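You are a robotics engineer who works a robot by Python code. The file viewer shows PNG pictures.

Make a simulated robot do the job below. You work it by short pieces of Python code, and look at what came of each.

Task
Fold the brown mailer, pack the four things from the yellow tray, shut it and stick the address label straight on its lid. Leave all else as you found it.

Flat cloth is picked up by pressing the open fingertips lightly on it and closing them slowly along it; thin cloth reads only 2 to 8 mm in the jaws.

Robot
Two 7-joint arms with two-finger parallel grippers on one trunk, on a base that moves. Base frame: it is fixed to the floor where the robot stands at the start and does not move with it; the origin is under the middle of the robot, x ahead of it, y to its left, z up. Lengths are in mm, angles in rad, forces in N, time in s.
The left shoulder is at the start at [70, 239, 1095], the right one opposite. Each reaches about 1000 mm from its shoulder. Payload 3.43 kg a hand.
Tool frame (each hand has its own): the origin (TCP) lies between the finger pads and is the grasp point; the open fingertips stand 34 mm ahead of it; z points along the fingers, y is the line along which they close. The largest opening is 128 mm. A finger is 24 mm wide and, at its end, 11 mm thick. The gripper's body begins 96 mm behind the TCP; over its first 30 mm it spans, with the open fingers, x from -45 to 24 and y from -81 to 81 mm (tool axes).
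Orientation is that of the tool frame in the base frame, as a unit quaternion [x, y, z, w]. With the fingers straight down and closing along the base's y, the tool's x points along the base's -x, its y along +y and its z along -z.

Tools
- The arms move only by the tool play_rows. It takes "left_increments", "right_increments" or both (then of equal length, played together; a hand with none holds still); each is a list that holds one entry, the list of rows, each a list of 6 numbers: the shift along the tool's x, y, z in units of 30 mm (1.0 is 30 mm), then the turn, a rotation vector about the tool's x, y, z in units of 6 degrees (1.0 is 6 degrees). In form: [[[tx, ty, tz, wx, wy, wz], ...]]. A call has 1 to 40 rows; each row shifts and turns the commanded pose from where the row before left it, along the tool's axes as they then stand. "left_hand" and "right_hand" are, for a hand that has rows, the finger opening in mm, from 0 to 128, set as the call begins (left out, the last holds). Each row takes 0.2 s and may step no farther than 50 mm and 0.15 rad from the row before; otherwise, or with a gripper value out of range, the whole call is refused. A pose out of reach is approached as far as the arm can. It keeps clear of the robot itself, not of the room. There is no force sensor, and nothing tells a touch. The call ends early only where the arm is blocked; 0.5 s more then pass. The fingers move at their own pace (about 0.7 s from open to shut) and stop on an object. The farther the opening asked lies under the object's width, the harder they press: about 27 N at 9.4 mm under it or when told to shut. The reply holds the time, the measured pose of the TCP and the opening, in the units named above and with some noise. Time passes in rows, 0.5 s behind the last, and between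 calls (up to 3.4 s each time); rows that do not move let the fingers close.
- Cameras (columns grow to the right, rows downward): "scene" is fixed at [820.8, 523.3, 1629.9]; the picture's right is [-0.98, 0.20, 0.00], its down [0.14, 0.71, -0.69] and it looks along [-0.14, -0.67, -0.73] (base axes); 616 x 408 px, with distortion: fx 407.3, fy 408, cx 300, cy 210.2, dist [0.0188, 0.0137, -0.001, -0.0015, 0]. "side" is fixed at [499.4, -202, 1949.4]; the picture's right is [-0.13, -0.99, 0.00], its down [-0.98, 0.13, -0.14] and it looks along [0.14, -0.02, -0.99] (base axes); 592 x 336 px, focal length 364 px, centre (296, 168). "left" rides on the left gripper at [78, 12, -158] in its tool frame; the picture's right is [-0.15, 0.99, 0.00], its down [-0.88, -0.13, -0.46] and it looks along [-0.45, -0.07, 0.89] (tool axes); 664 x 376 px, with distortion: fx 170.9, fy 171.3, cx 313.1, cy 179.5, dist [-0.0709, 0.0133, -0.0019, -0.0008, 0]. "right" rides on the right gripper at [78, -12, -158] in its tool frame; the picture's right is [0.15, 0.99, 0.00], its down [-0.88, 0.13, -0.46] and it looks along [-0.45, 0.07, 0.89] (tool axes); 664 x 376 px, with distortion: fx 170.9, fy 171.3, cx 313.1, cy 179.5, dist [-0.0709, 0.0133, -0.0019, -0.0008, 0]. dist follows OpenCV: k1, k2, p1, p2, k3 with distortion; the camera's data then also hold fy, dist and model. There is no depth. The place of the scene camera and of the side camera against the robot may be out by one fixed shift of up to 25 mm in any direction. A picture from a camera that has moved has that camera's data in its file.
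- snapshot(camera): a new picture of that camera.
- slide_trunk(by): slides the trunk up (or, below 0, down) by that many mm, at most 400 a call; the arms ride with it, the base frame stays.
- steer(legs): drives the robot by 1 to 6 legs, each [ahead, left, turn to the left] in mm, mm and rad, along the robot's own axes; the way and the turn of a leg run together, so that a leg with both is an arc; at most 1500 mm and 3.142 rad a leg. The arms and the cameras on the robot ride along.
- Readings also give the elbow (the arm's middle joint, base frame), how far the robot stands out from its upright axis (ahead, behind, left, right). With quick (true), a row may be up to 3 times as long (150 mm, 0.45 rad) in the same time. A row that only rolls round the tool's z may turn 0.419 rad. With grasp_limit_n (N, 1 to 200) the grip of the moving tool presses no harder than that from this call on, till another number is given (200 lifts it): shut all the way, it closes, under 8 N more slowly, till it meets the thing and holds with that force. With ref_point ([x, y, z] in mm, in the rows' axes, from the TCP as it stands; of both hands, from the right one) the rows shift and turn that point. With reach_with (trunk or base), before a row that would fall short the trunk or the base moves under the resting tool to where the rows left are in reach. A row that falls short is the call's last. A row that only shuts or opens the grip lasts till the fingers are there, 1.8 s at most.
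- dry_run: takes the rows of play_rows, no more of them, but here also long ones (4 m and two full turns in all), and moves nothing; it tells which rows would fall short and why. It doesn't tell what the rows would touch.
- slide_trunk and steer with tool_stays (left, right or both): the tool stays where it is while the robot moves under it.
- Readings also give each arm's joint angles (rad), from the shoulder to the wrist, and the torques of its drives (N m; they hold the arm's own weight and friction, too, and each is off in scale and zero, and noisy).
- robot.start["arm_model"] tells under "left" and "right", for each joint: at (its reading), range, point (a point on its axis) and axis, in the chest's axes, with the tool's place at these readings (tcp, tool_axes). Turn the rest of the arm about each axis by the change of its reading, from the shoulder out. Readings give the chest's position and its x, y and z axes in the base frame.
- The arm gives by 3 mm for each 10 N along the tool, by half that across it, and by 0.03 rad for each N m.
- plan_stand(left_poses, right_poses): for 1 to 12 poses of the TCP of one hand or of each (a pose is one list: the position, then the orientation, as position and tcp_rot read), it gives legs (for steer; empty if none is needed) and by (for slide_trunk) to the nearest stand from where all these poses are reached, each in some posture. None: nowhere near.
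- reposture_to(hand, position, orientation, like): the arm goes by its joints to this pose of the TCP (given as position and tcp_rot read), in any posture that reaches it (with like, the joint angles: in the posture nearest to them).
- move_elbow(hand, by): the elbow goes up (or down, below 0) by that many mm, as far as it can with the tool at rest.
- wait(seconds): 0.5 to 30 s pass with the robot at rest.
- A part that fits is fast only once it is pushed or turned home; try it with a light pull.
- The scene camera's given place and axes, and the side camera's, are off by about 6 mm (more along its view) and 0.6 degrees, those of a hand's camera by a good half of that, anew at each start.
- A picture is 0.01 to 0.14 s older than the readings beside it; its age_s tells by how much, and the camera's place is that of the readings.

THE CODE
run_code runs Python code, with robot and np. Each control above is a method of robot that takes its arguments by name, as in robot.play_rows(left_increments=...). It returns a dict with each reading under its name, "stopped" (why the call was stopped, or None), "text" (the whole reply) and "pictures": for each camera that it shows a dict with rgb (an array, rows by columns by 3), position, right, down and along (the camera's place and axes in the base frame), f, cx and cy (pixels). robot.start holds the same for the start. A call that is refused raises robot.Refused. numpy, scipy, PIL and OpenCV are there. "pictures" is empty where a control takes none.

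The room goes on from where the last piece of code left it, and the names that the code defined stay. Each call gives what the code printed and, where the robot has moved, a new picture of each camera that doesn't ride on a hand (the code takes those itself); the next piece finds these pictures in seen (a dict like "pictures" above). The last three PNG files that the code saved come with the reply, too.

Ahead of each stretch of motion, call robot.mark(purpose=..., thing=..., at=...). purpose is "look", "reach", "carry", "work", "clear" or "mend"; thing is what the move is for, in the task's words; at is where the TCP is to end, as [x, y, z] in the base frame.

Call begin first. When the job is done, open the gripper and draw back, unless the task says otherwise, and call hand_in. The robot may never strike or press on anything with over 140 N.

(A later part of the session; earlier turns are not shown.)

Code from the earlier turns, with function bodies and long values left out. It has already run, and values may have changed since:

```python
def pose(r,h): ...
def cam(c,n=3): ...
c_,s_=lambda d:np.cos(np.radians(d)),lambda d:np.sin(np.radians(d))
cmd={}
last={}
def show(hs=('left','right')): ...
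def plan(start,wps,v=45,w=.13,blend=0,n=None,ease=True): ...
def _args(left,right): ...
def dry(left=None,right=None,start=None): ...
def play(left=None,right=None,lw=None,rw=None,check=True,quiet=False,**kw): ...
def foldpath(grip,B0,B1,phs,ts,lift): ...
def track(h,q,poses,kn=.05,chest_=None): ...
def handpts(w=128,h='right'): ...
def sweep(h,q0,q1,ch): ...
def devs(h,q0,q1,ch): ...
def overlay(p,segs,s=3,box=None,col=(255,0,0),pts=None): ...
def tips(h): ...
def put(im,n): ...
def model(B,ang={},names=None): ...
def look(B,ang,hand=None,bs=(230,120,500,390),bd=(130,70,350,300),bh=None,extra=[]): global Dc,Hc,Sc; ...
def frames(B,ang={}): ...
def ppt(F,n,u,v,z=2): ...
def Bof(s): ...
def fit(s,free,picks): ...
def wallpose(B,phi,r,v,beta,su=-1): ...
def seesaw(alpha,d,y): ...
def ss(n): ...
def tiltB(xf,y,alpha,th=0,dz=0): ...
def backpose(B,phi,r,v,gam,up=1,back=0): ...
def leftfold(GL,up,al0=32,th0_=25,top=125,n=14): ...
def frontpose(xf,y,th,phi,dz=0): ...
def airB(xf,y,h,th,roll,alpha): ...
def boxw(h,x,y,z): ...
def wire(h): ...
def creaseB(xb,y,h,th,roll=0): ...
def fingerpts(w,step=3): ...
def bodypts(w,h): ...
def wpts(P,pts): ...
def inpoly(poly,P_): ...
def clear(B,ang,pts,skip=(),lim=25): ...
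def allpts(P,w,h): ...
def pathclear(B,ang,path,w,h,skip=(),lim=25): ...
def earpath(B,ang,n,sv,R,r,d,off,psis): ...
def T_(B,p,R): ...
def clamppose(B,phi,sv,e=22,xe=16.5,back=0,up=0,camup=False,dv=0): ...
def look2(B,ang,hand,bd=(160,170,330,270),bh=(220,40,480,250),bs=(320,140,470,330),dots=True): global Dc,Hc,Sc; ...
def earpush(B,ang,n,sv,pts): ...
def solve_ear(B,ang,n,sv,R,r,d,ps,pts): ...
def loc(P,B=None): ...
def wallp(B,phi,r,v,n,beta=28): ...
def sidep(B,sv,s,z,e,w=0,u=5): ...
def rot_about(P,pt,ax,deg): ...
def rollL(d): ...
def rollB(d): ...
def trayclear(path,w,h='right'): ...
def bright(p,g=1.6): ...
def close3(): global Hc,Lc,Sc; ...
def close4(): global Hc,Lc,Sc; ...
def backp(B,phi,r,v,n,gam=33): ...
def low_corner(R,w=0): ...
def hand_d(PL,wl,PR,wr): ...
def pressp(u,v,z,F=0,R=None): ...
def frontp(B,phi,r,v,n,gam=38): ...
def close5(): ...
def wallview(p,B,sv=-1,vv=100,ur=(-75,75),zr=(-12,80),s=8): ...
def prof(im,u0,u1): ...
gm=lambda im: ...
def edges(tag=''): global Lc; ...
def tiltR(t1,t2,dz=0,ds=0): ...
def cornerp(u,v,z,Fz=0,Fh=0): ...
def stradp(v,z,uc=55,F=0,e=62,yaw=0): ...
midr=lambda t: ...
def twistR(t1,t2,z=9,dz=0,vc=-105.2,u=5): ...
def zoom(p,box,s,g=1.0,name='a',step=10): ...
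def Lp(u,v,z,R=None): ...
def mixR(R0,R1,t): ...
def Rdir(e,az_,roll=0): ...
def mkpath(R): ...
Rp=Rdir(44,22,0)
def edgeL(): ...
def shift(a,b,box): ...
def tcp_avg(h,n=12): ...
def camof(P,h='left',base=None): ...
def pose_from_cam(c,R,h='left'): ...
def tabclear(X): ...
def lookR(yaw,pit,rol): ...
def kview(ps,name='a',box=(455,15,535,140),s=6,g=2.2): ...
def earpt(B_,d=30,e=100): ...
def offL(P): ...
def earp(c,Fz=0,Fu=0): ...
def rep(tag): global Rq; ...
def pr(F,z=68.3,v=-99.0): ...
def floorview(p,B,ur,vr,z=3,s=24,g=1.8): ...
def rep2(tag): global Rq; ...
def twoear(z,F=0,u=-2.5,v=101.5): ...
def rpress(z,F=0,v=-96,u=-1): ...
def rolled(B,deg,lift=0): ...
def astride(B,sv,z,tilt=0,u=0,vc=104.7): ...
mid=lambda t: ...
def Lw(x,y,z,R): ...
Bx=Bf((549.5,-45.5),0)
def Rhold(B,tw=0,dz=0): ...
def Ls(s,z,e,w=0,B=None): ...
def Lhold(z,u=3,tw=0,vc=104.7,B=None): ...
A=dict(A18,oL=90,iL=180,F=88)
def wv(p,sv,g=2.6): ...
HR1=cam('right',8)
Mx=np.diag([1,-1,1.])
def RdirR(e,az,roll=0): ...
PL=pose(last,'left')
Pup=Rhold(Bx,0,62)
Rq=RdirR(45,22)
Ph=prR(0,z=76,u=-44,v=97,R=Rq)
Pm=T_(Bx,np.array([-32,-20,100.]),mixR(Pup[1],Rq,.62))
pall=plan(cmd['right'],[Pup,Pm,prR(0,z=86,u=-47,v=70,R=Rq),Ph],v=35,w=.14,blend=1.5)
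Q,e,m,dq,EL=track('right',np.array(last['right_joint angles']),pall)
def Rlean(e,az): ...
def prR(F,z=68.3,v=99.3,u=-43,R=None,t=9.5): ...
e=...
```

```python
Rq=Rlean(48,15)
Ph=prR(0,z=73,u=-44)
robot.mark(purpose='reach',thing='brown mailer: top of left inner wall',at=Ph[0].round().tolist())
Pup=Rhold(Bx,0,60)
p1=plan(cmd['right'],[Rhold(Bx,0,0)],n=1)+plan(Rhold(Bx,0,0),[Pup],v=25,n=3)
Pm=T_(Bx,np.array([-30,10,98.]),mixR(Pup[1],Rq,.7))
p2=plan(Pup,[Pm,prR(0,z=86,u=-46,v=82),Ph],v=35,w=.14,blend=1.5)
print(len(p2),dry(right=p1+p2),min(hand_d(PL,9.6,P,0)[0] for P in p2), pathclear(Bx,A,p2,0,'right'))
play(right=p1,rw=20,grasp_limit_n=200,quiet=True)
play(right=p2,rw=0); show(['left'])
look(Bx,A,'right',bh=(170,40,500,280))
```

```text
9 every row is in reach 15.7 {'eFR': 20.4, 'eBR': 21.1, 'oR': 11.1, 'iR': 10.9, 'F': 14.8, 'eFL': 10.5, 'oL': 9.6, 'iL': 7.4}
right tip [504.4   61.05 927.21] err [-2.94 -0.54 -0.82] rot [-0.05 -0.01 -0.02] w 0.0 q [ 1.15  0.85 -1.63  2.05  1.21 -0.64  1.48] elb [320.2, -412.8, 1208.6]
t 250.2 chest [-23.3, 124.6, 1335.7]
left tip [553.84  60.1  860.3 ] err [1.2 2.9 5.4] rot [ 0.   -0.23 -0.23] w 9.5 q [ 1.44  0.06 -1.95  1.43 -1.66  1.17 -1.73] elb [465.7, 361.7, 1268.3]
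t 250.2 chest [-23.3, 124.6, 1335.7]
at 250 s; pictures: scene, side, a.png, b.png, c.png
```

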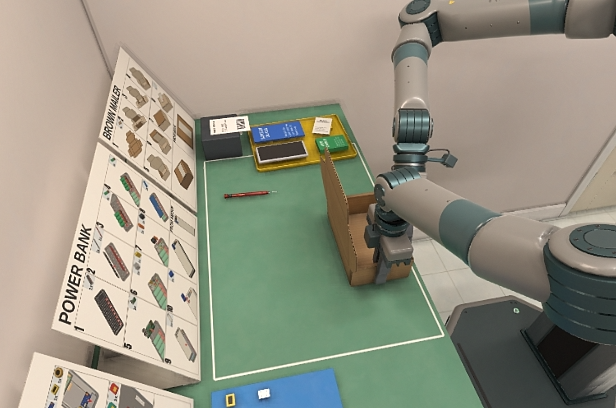

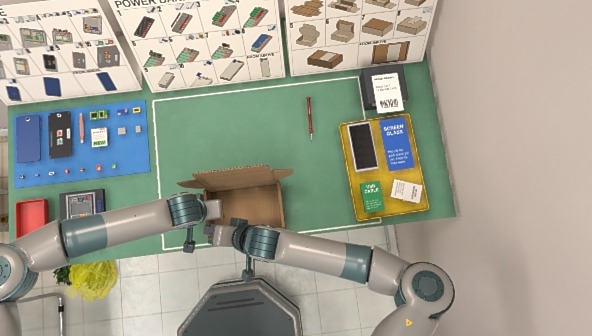

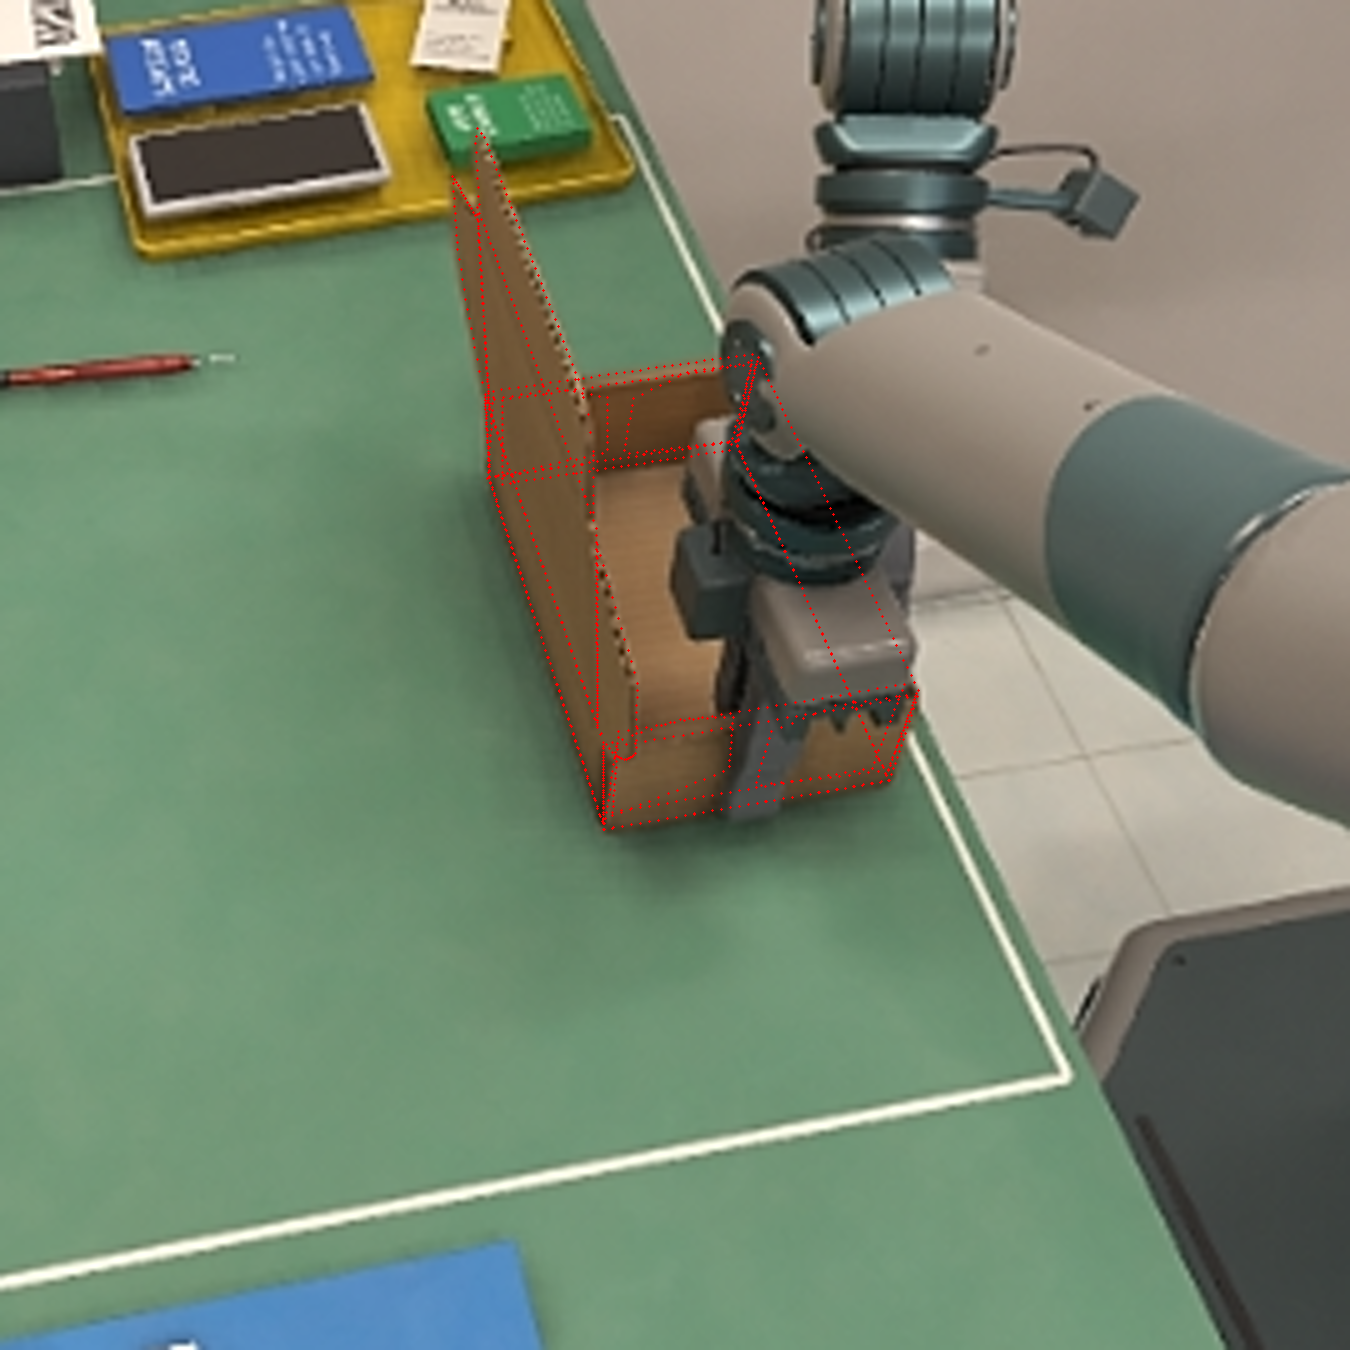

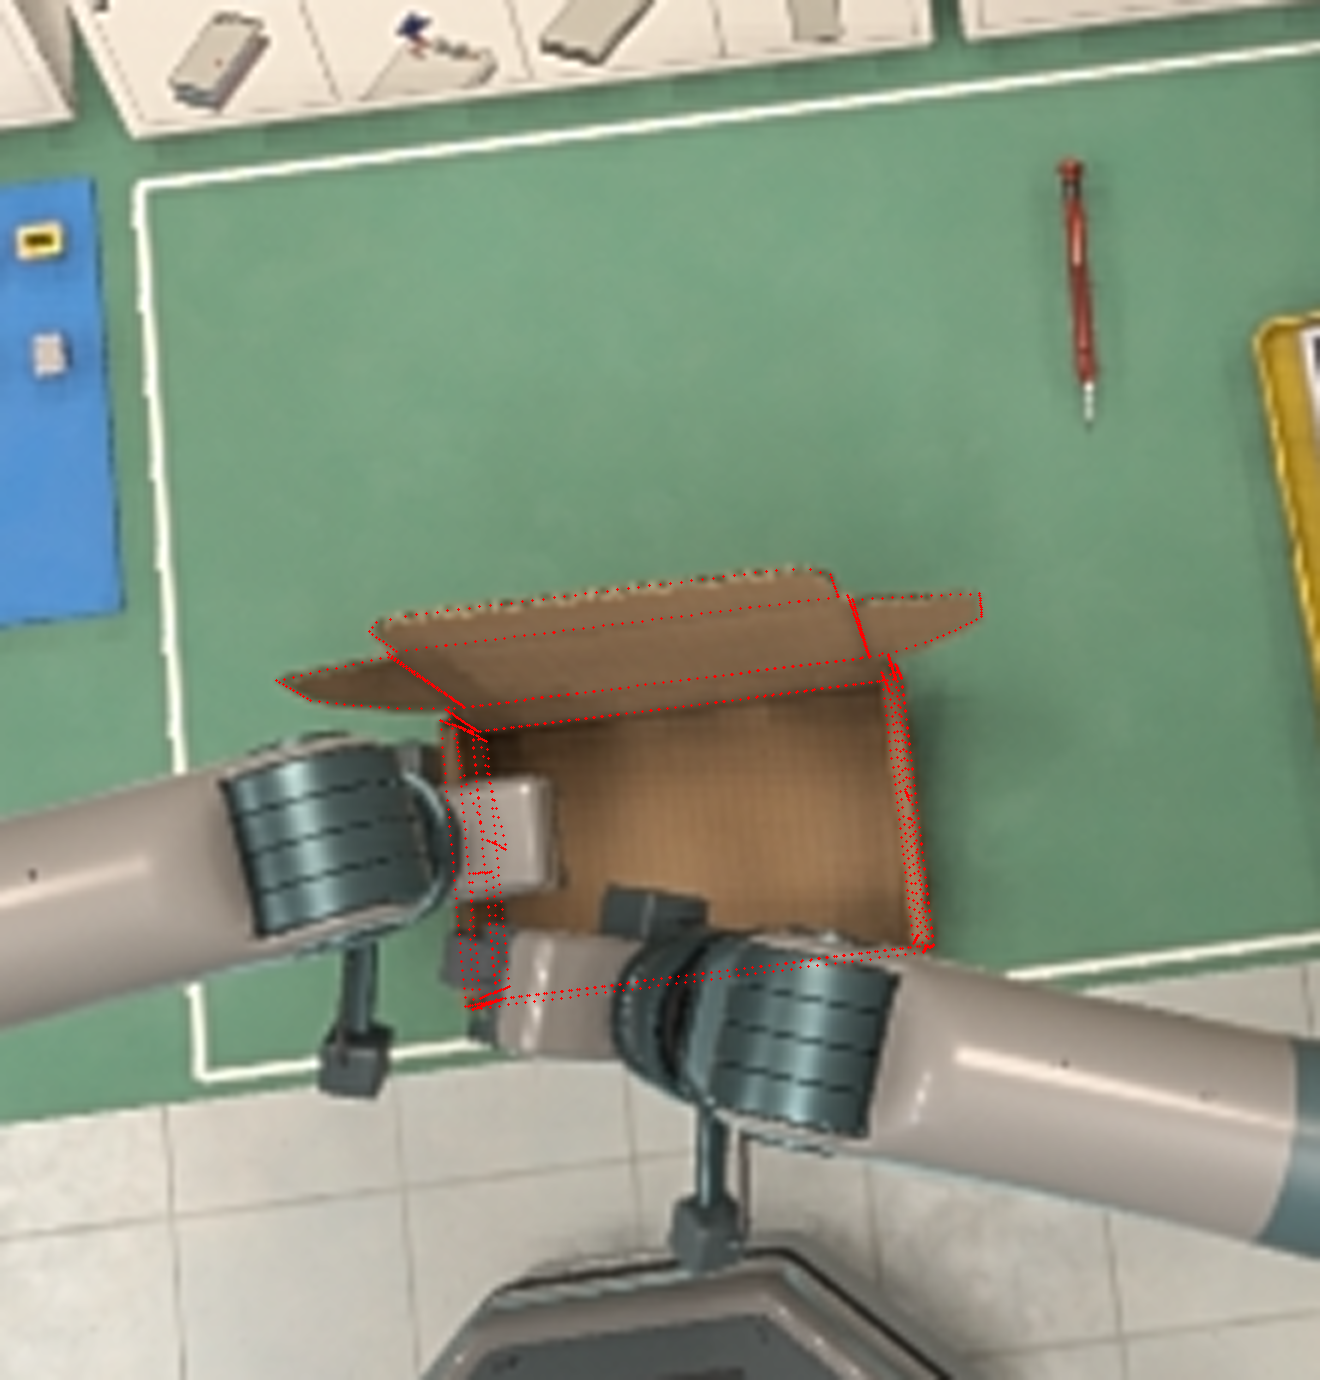

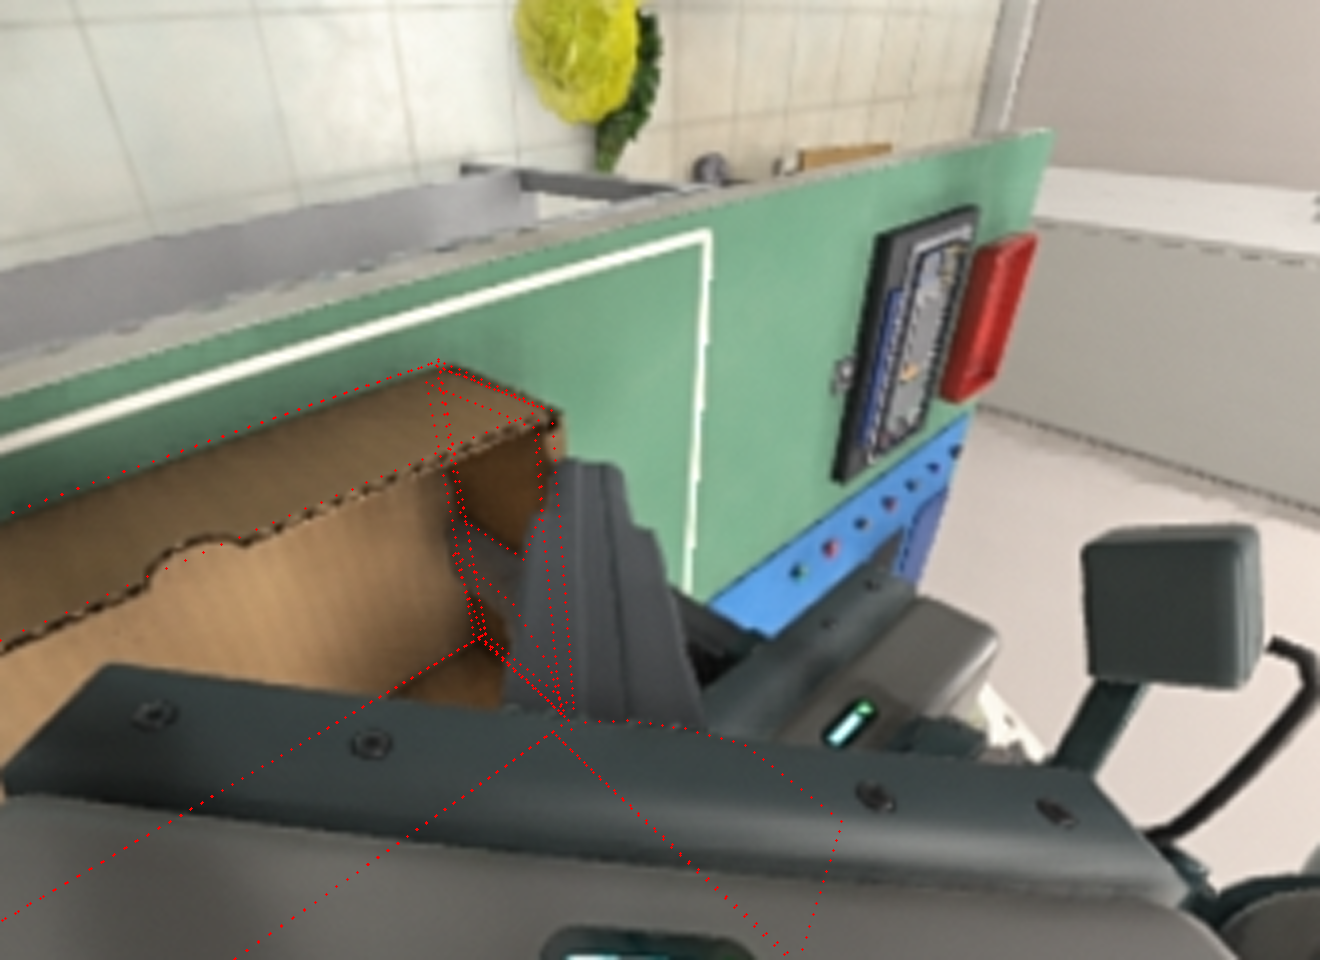

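```python
HL2=cam('left',8); HR2=cam('right',8)
PRm=pose(last,'right')
def tipbox(P,t=11,w=0): 
    return [wpts(P,np.array([[-12,-t-w/2,34],[12,-t-w/2,34],[12,t+w/2,34],[-12,t+w/2,34],[-12,-t-w/2,34]],float))]
put(overlay(HL2,tipbox(PRm)+[model(Bx,A)[k] for k in ('iL','oL')],10,(240,70,360,190)),'a')
zoom(HL2,(240,70,360,190),10,1.5,'b')
put(overlay(HR2,tipbox(PRm),12,(265,125,345,205)),'c')
```

```text
at 250 s; pictures: a.png, b.png, c.png
```

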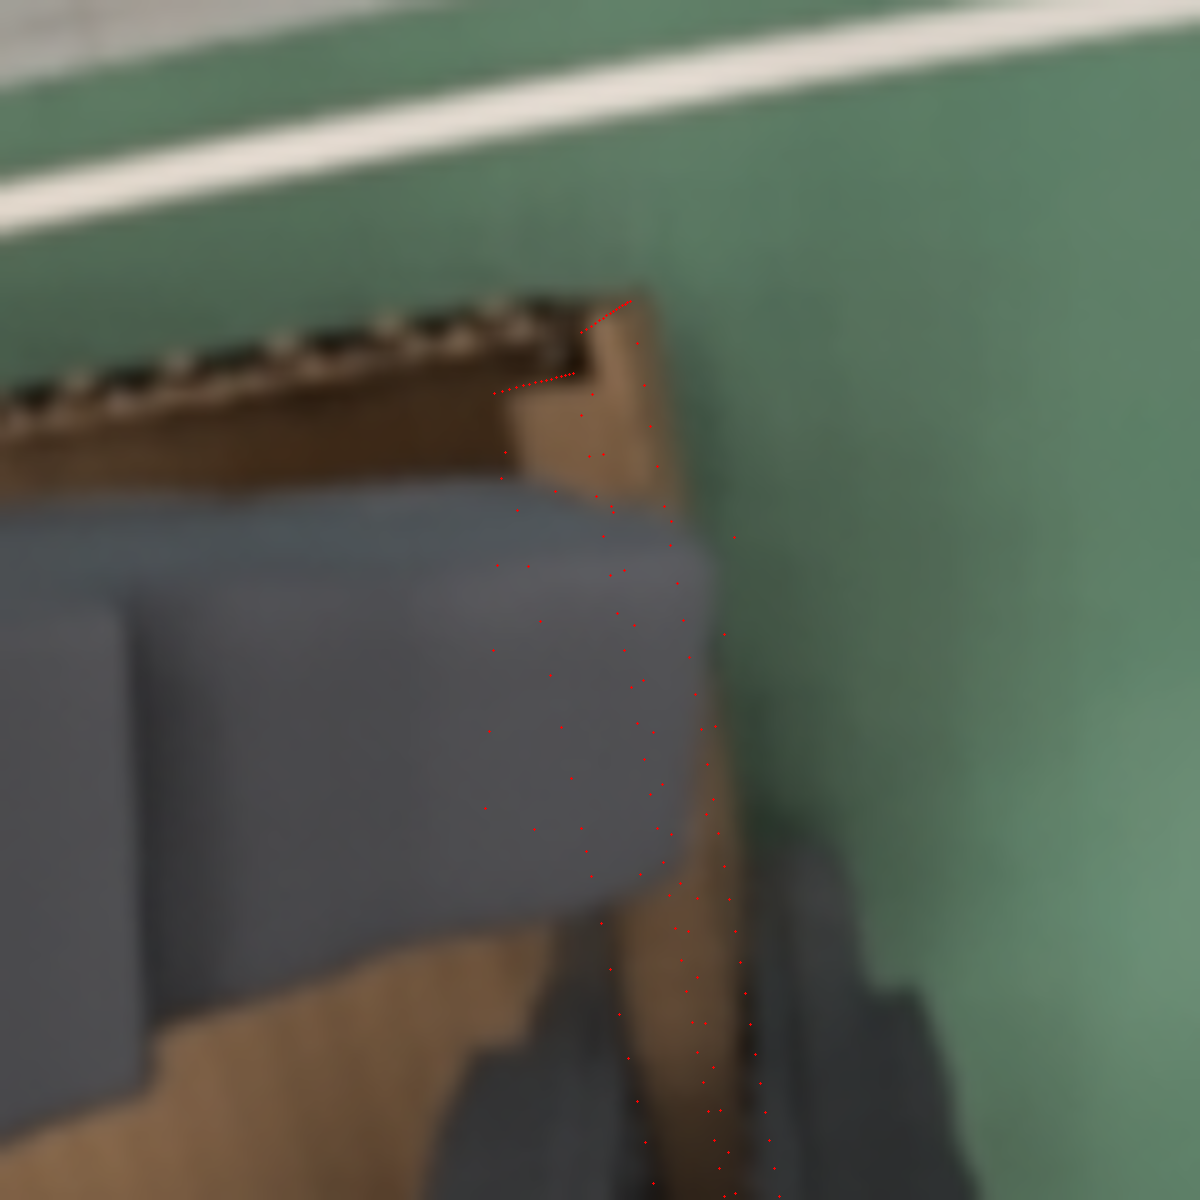

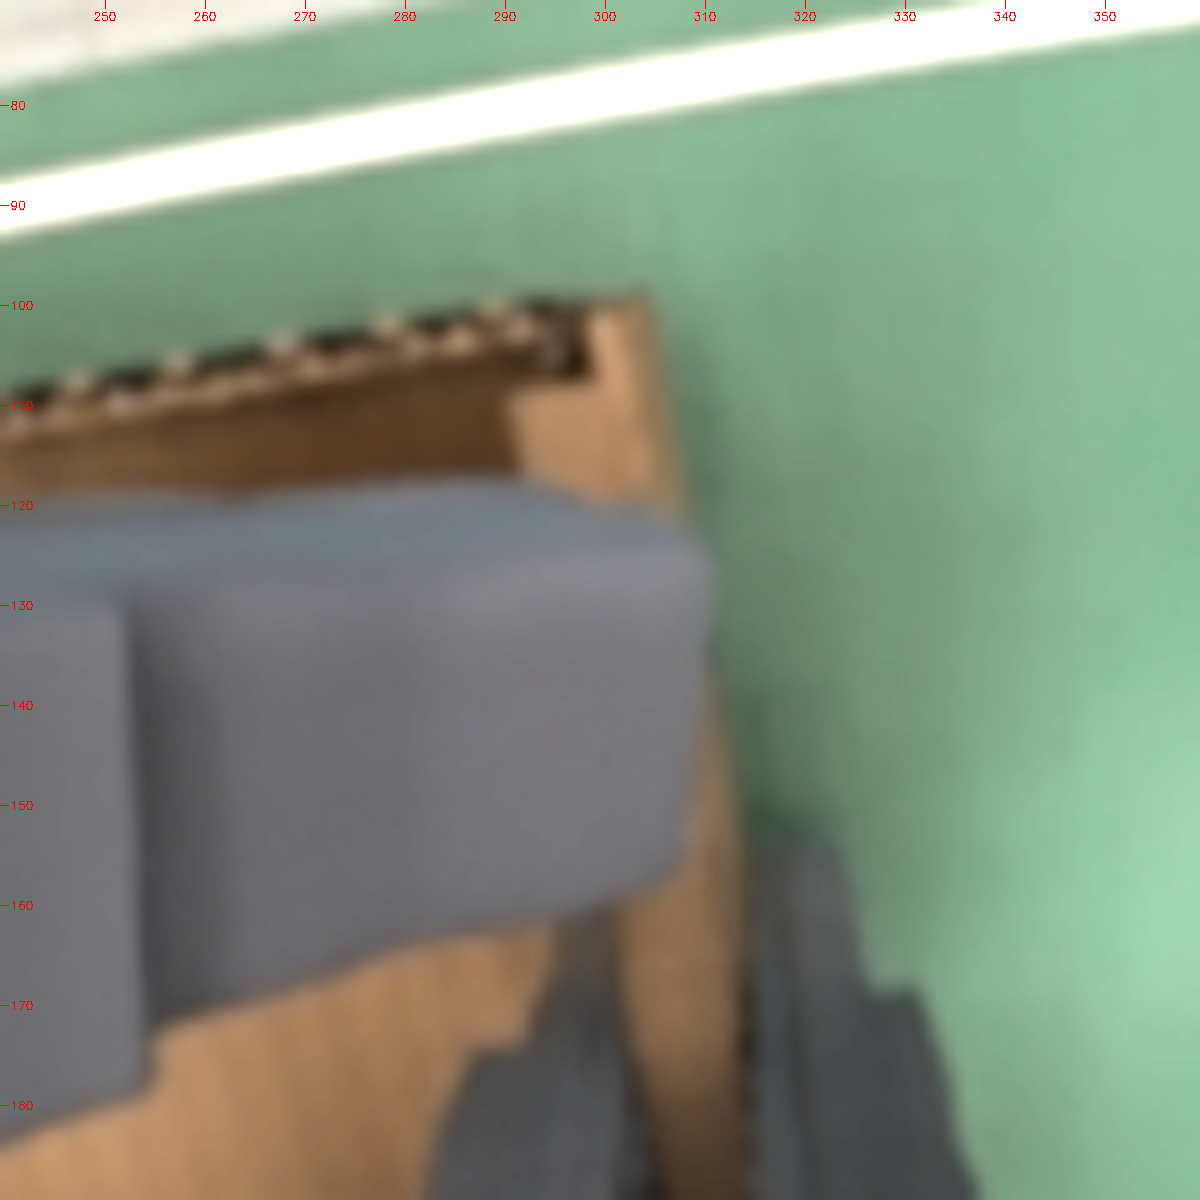

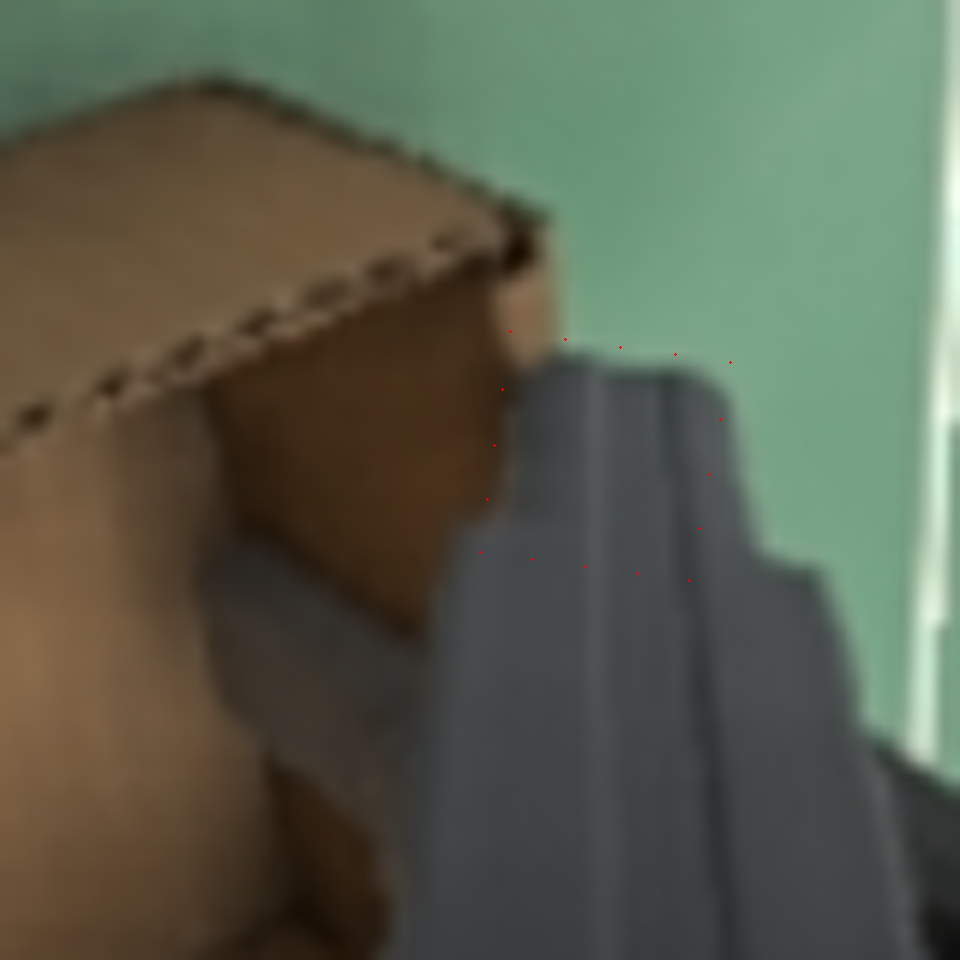

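```python
def prr(F): return prR(F,z=67.3,v=100.2,u=-42.5)
robot.mark(purpose='work',thing='brown mailer: top of left inner wall',at=prr(0)[0].round().tolist())
play(right=plan(cmd['right'],[prr(0),prr(42)],v=3.5)+[prr(42)]*2); show(['left'])
HL3=cam('left',8); HR3=cam('right',8)
zoom(HL3,(240,70,360,190),8,1.5,'b'); zoom(HR3,(250,120,345,215),10,1.8,'c')
P=pose(last,'right'); print(np.round(wpts(P,np.array([[0,-9.5,34.]]))-Bx[0],1))
```

```text
right tip [506.79  63.75 921.45] err [-2.75 -2.07  8.66] rot [0.58 0.08 0.17] w 0.0 q [ 1.14  0.84 -1.63  2.02  1.22 -0.62  1.45] elb [323.5, -411.4, 1204.5]
t 252.1 chest [-24.7, 123.7, 1335.7]
left tip [553.84  61.1  859.7 ] err [1.2 4.1 4.8] rot [-0.34 -0.23 -0.23] w 9.6 q [ 1.44  0.07 -1.95  1.43 -1.66  1.16 -1.74] elb [467.1, 361.2, 1266.7]
t 252.1 chest [-24.7, 123.7, 1335.7]
[[-44.5 102.5  66.3]]
at 252 s; pictures: scene, side, b.png, c.png
```

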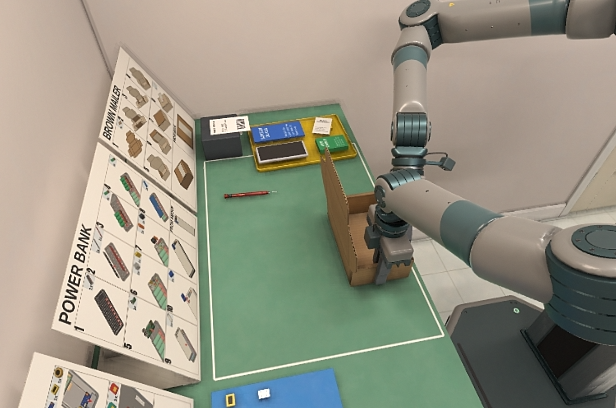

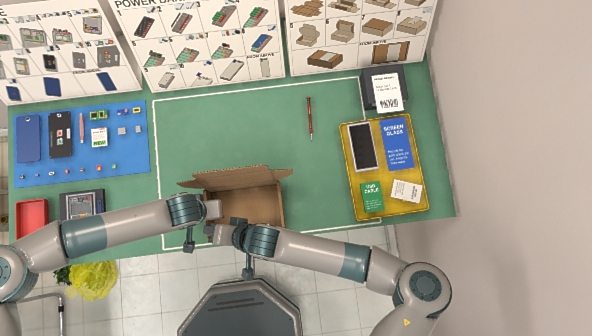

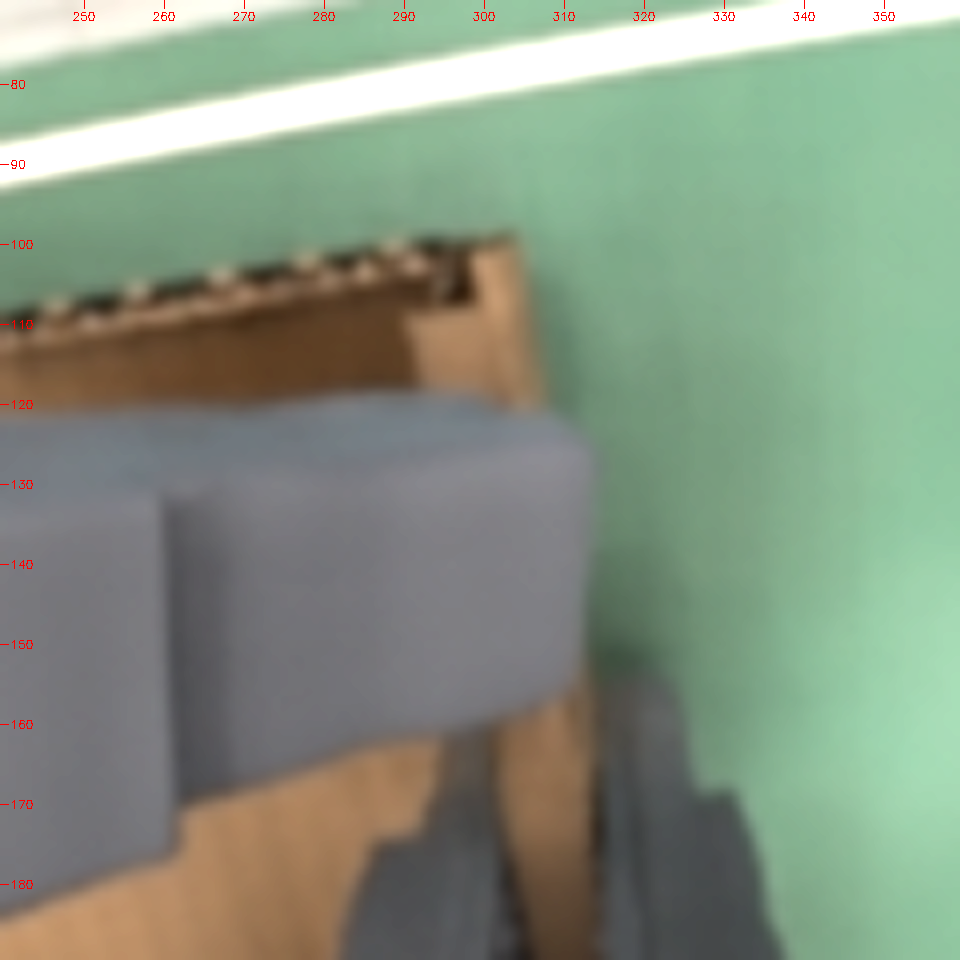

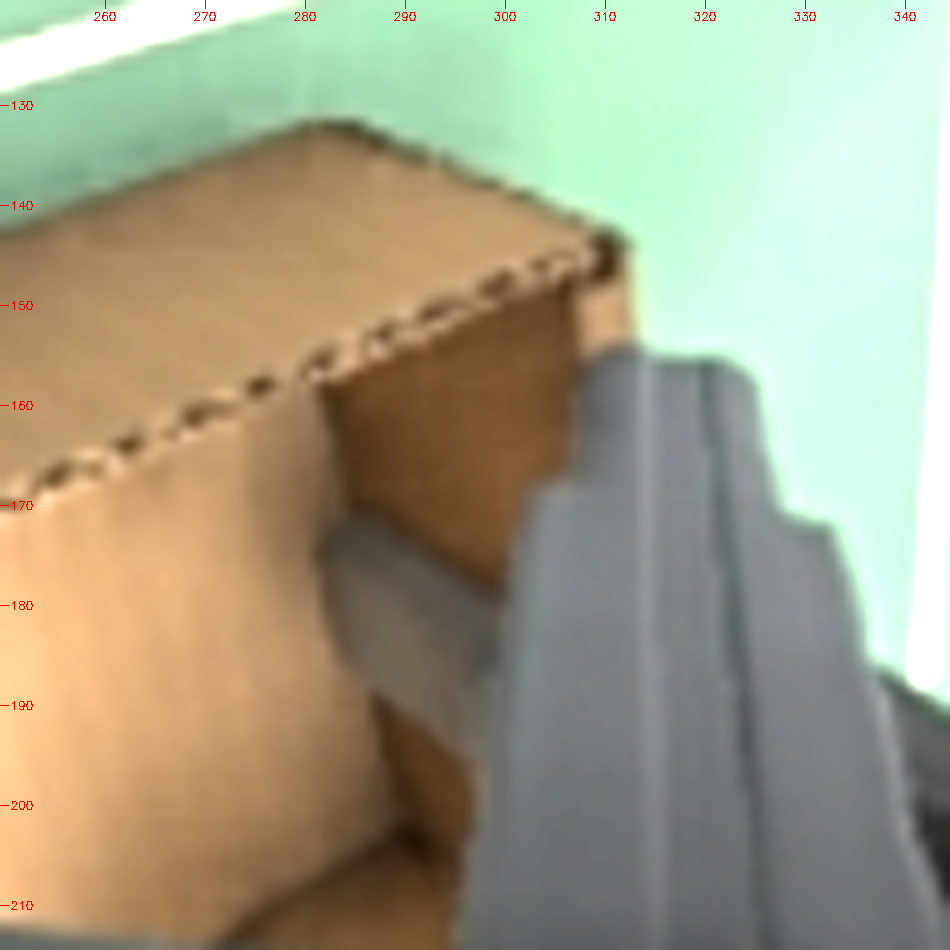

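```python
def prr(F,v=98.2): return prR(F,z=66.3,v=v,u=-42.5)
robot.mark(purpose='work',thing='brown mailer: top of left inner wall',at=prr(0)[0].round().tolist())
pR=plan(cmd['right'],[prr(48)],n=3)+[prr(48)]*4
pL=[cmd['left']]*2+plan(cmd['left'],[Lhold(12)],n=3)+[Lhold(12)]*2
play(right=pR[:3],quiet=True)
play(left=pL[2:],right=[prr(48)]*5,lw=17)
HL4=cam('left',8); HR4=cam('right',8)
zoom(HL4,(240,70,360,190),8,1.5,'b'); zoom(HR4,(250,120,345,215),10,1.8,'c')
P=pose(last,'right'); print(np.round(wpts(P,np.array([[0,-9.5,34.]]))-Bx[0],1))
```

```text
left tip [553.2   60.04 861.9 ] err [0.5 2.7 3. ] rot [ 0.23 -0.34 -0.11] w 17.3 q [ 1.44  0.06 -1.96  1.42 -1.66  1.17 -1.73] elb [467.2, 357.6, 1269.1]
right tip [508.03  63.87 920.33] err [-1.57 -0.6   9.75] rot [1.06 0.08 0.32] w 0.0 q [ 1.14  0.84 -1.63  2.02  1.23 -0.62  1.44] elb [324.0, -410.1, 1199.6]
t 254.8 chest [-24.3, 123.9, 1335.7]
[[-43.3 102.7  65.2]]
at 255 s; pictures: scene, side, b.png, c.png
```

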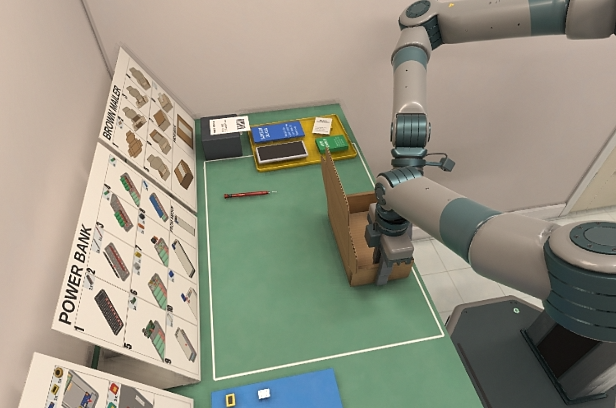

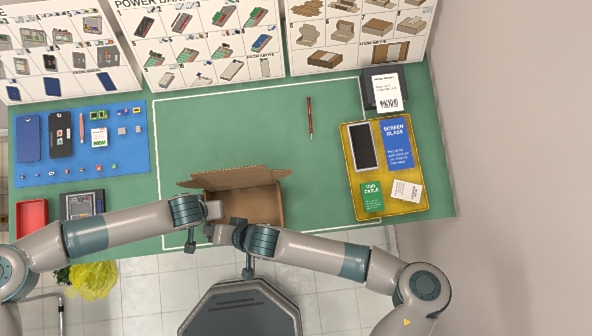

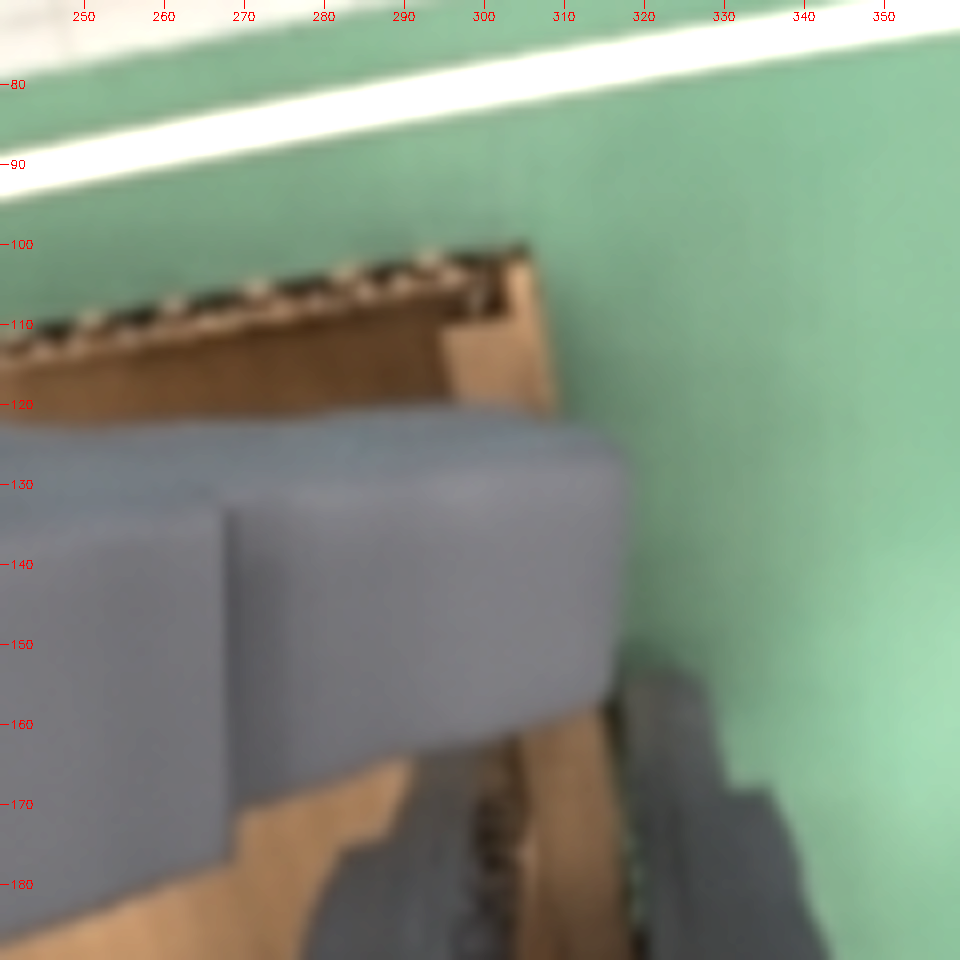

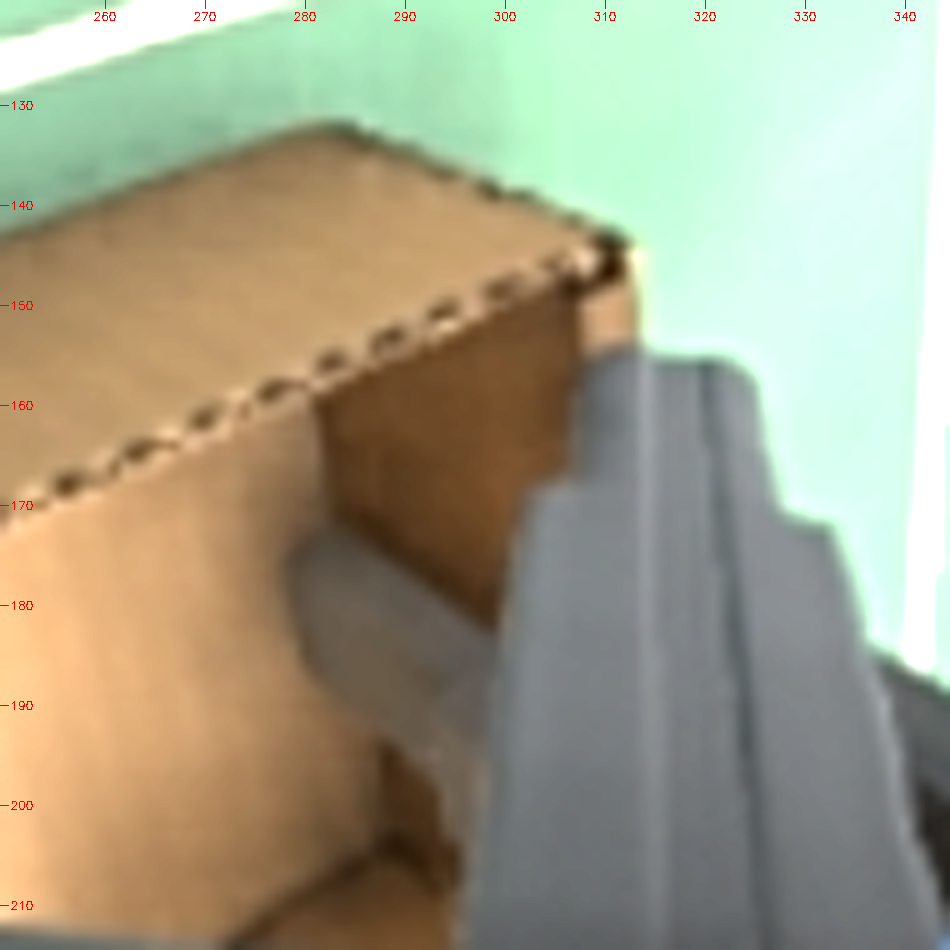

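```python
ims=[wv(p_,1,2.2)[:, :] for p_ in (HR2,HR3,HR4)]
put(np.vstack([i[200:] for i in ims]),'a')
put(np.hstack([floorview(p_,Bx,(-70,70),(70,120),s=9,g=2.2) for p_ in (HR2,HR3,HR4)]),'b')
```

```text
at 255 s; pictures: a.png, b.png
```

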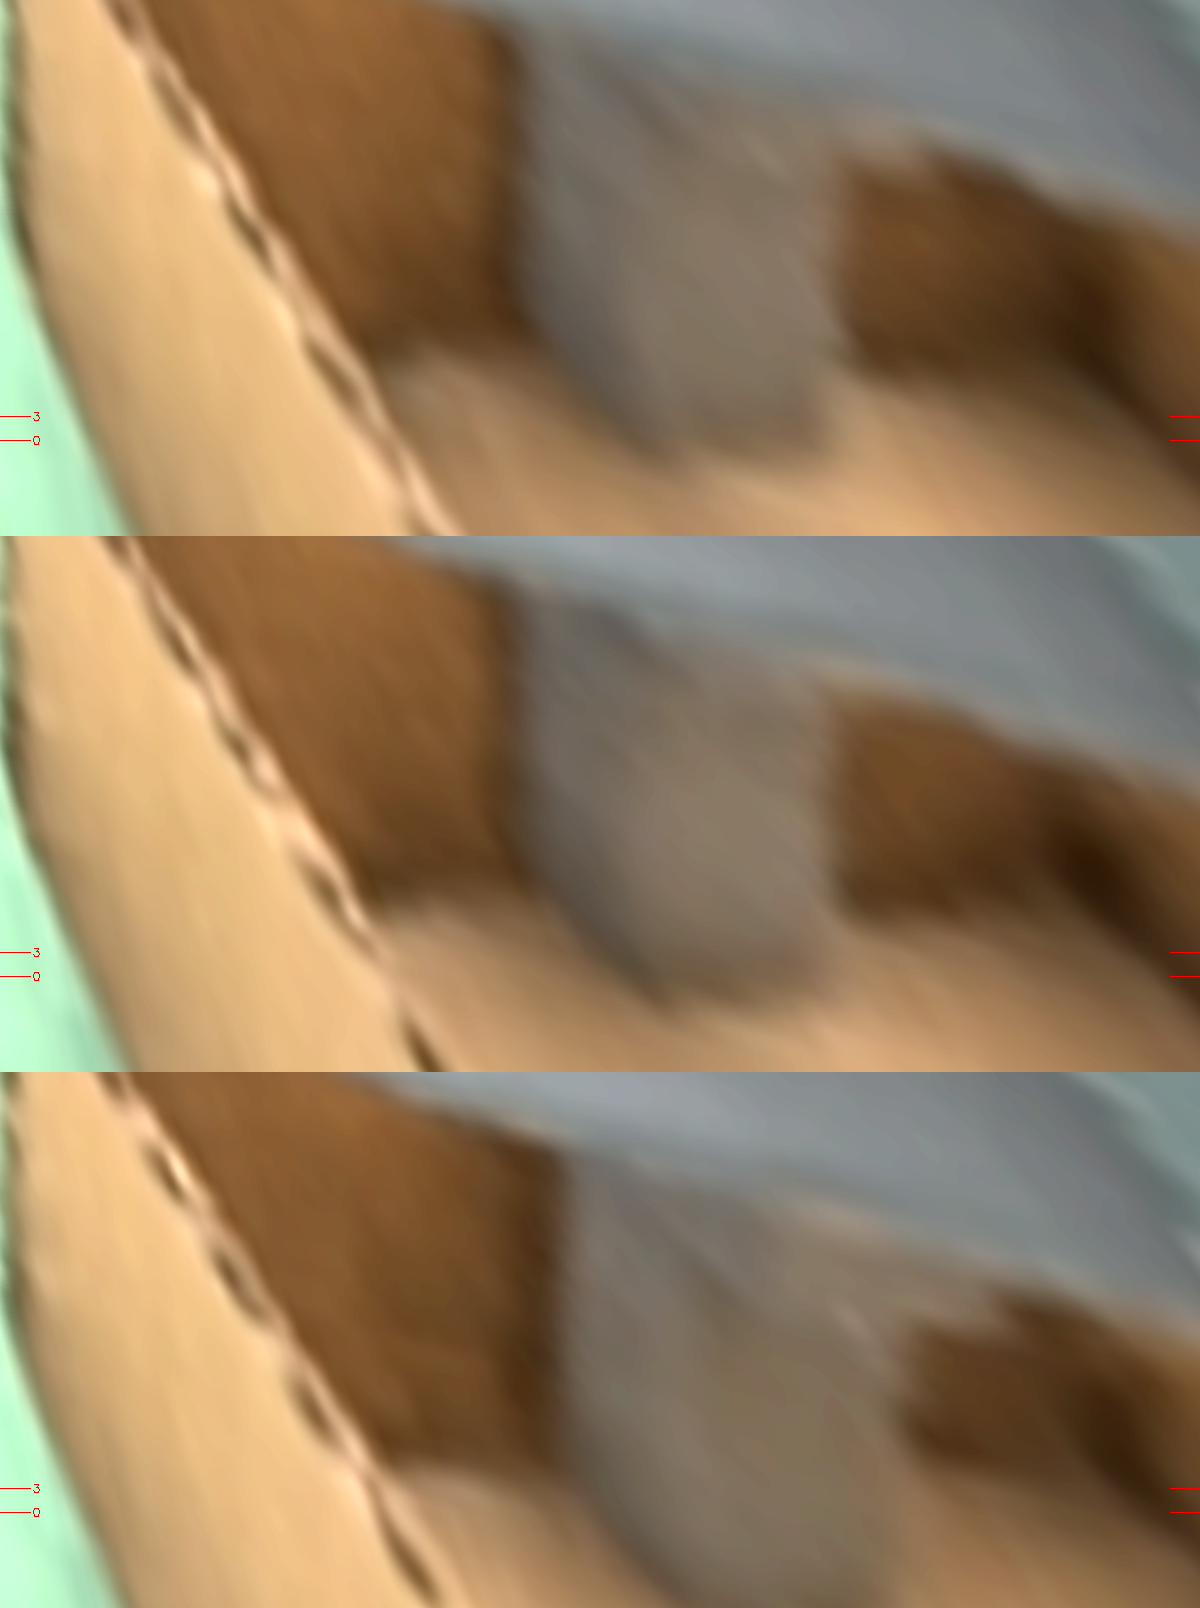

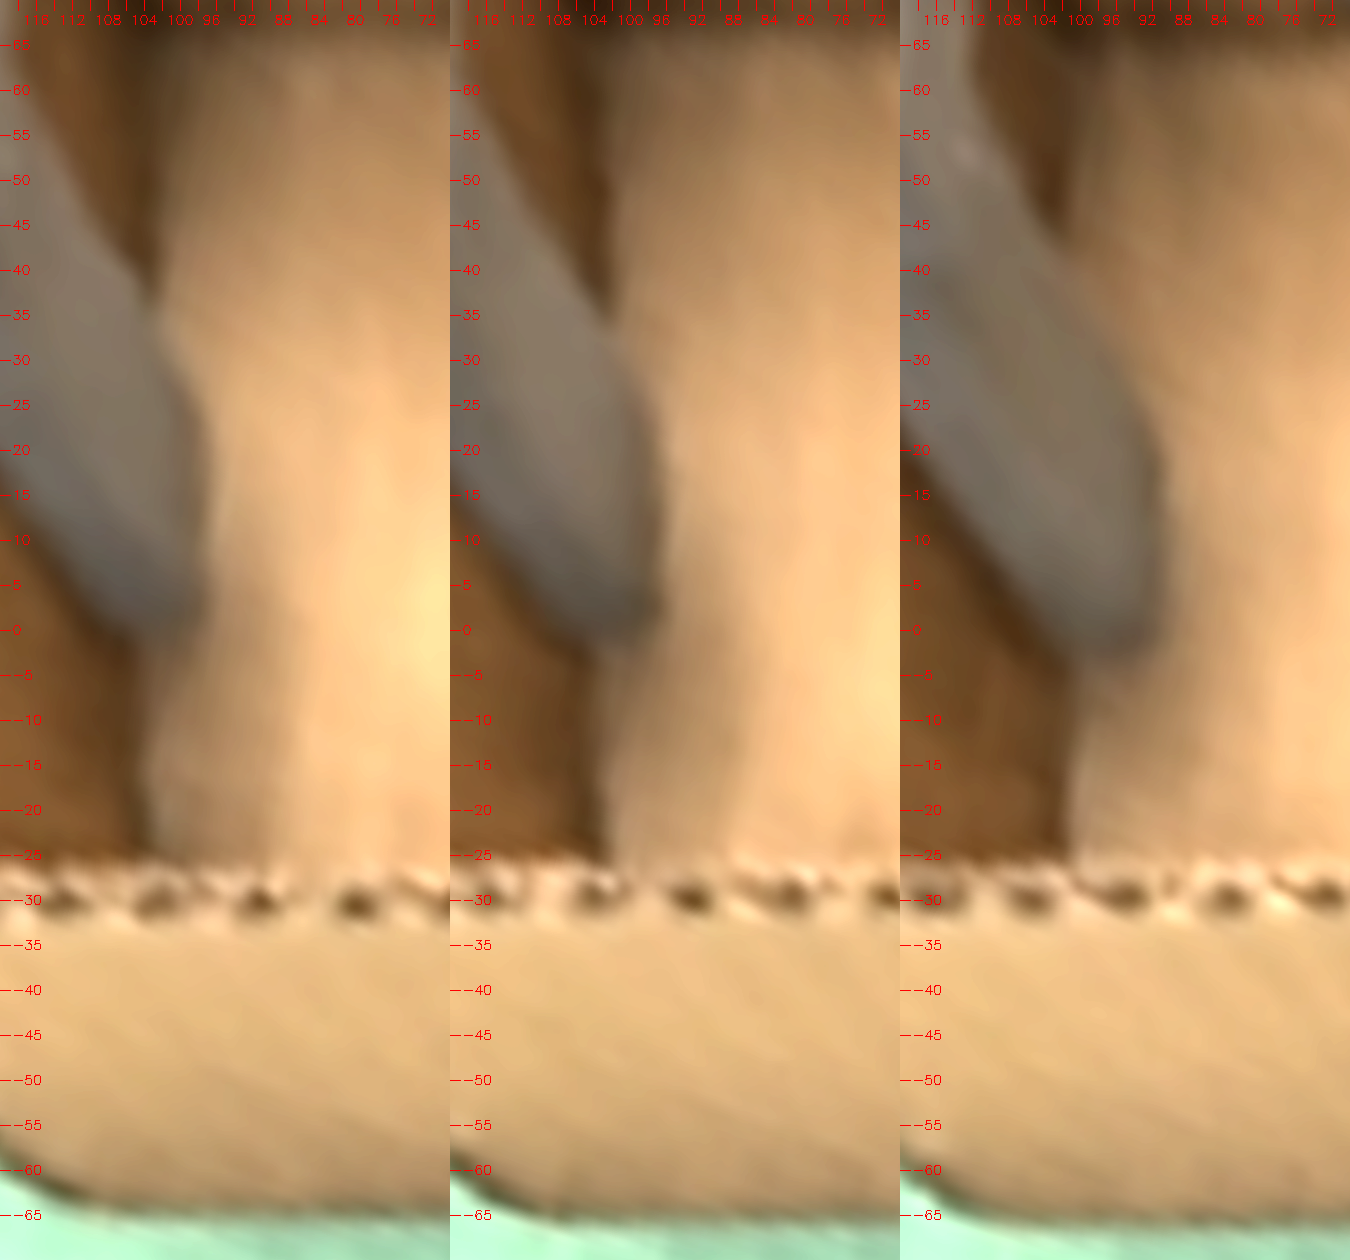

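```python
Pk=T_(Bx,np.array([-15,-45,84.]),Rlean(66,3))
p=plan(cmd['right'],[prR(0,z=72,v=100,u=-43)],v=8,n=2,ease=False)+plan(prR(0,z=72,v=100,u=-43),[prR(0,z=84,v=85,u=-44),Pk],v=35,blend=1)
print(len(p),min(hand_d(pose(last,'left'),17,P,0)[0] for P in p),pathclear(Bx,A,p[2:],0,'right'))
robot.mark(purpose='clear',thing='brown mailer: top of left inner wall',at=Pk[0].round().tolist())
play(right=p,rw=0); show(['left'])
HR5=cam('right',8)
put(np.vstack([wv(HR1,1,2.2),wv(HR5,1,2.2)]),'a')
put(overlay(HR5,list(model(Bx,A).values()),3,(60,0,600,300)),'b')
```

```text
9 13.5 {'F': 18.3, 'eFL': 18.2, 'oL': 18.3, 'iL': 14.1}
right tip [533.37 -91.08 931.54] err [-1.18 -0.59 -1.16] rot [ 0.01 -0.05 -0.06] w 0.0 q [ 1.35  0.96 -1.69  1.88  1.61 -0.98  0.9 ] elb [310.2, -444.6, 1270.2]
t 257.0 chest [-20.5, 123.6, 1336.0]
left tip [553.3  60.2 861.2] err [0.6 2.8 2.3] rot [ 0.34 -0.34 -0.23] w 17.3 q [ 1.44  0.06 -1.96  1.43 -1.67  1.17 -1.73] elb [467.8, 360.1, 1267.4]
t 257.0 chest [-20.5, 123.6, 1336.0]
at 257 s; pictures: scene, side, a.png, b.png
```

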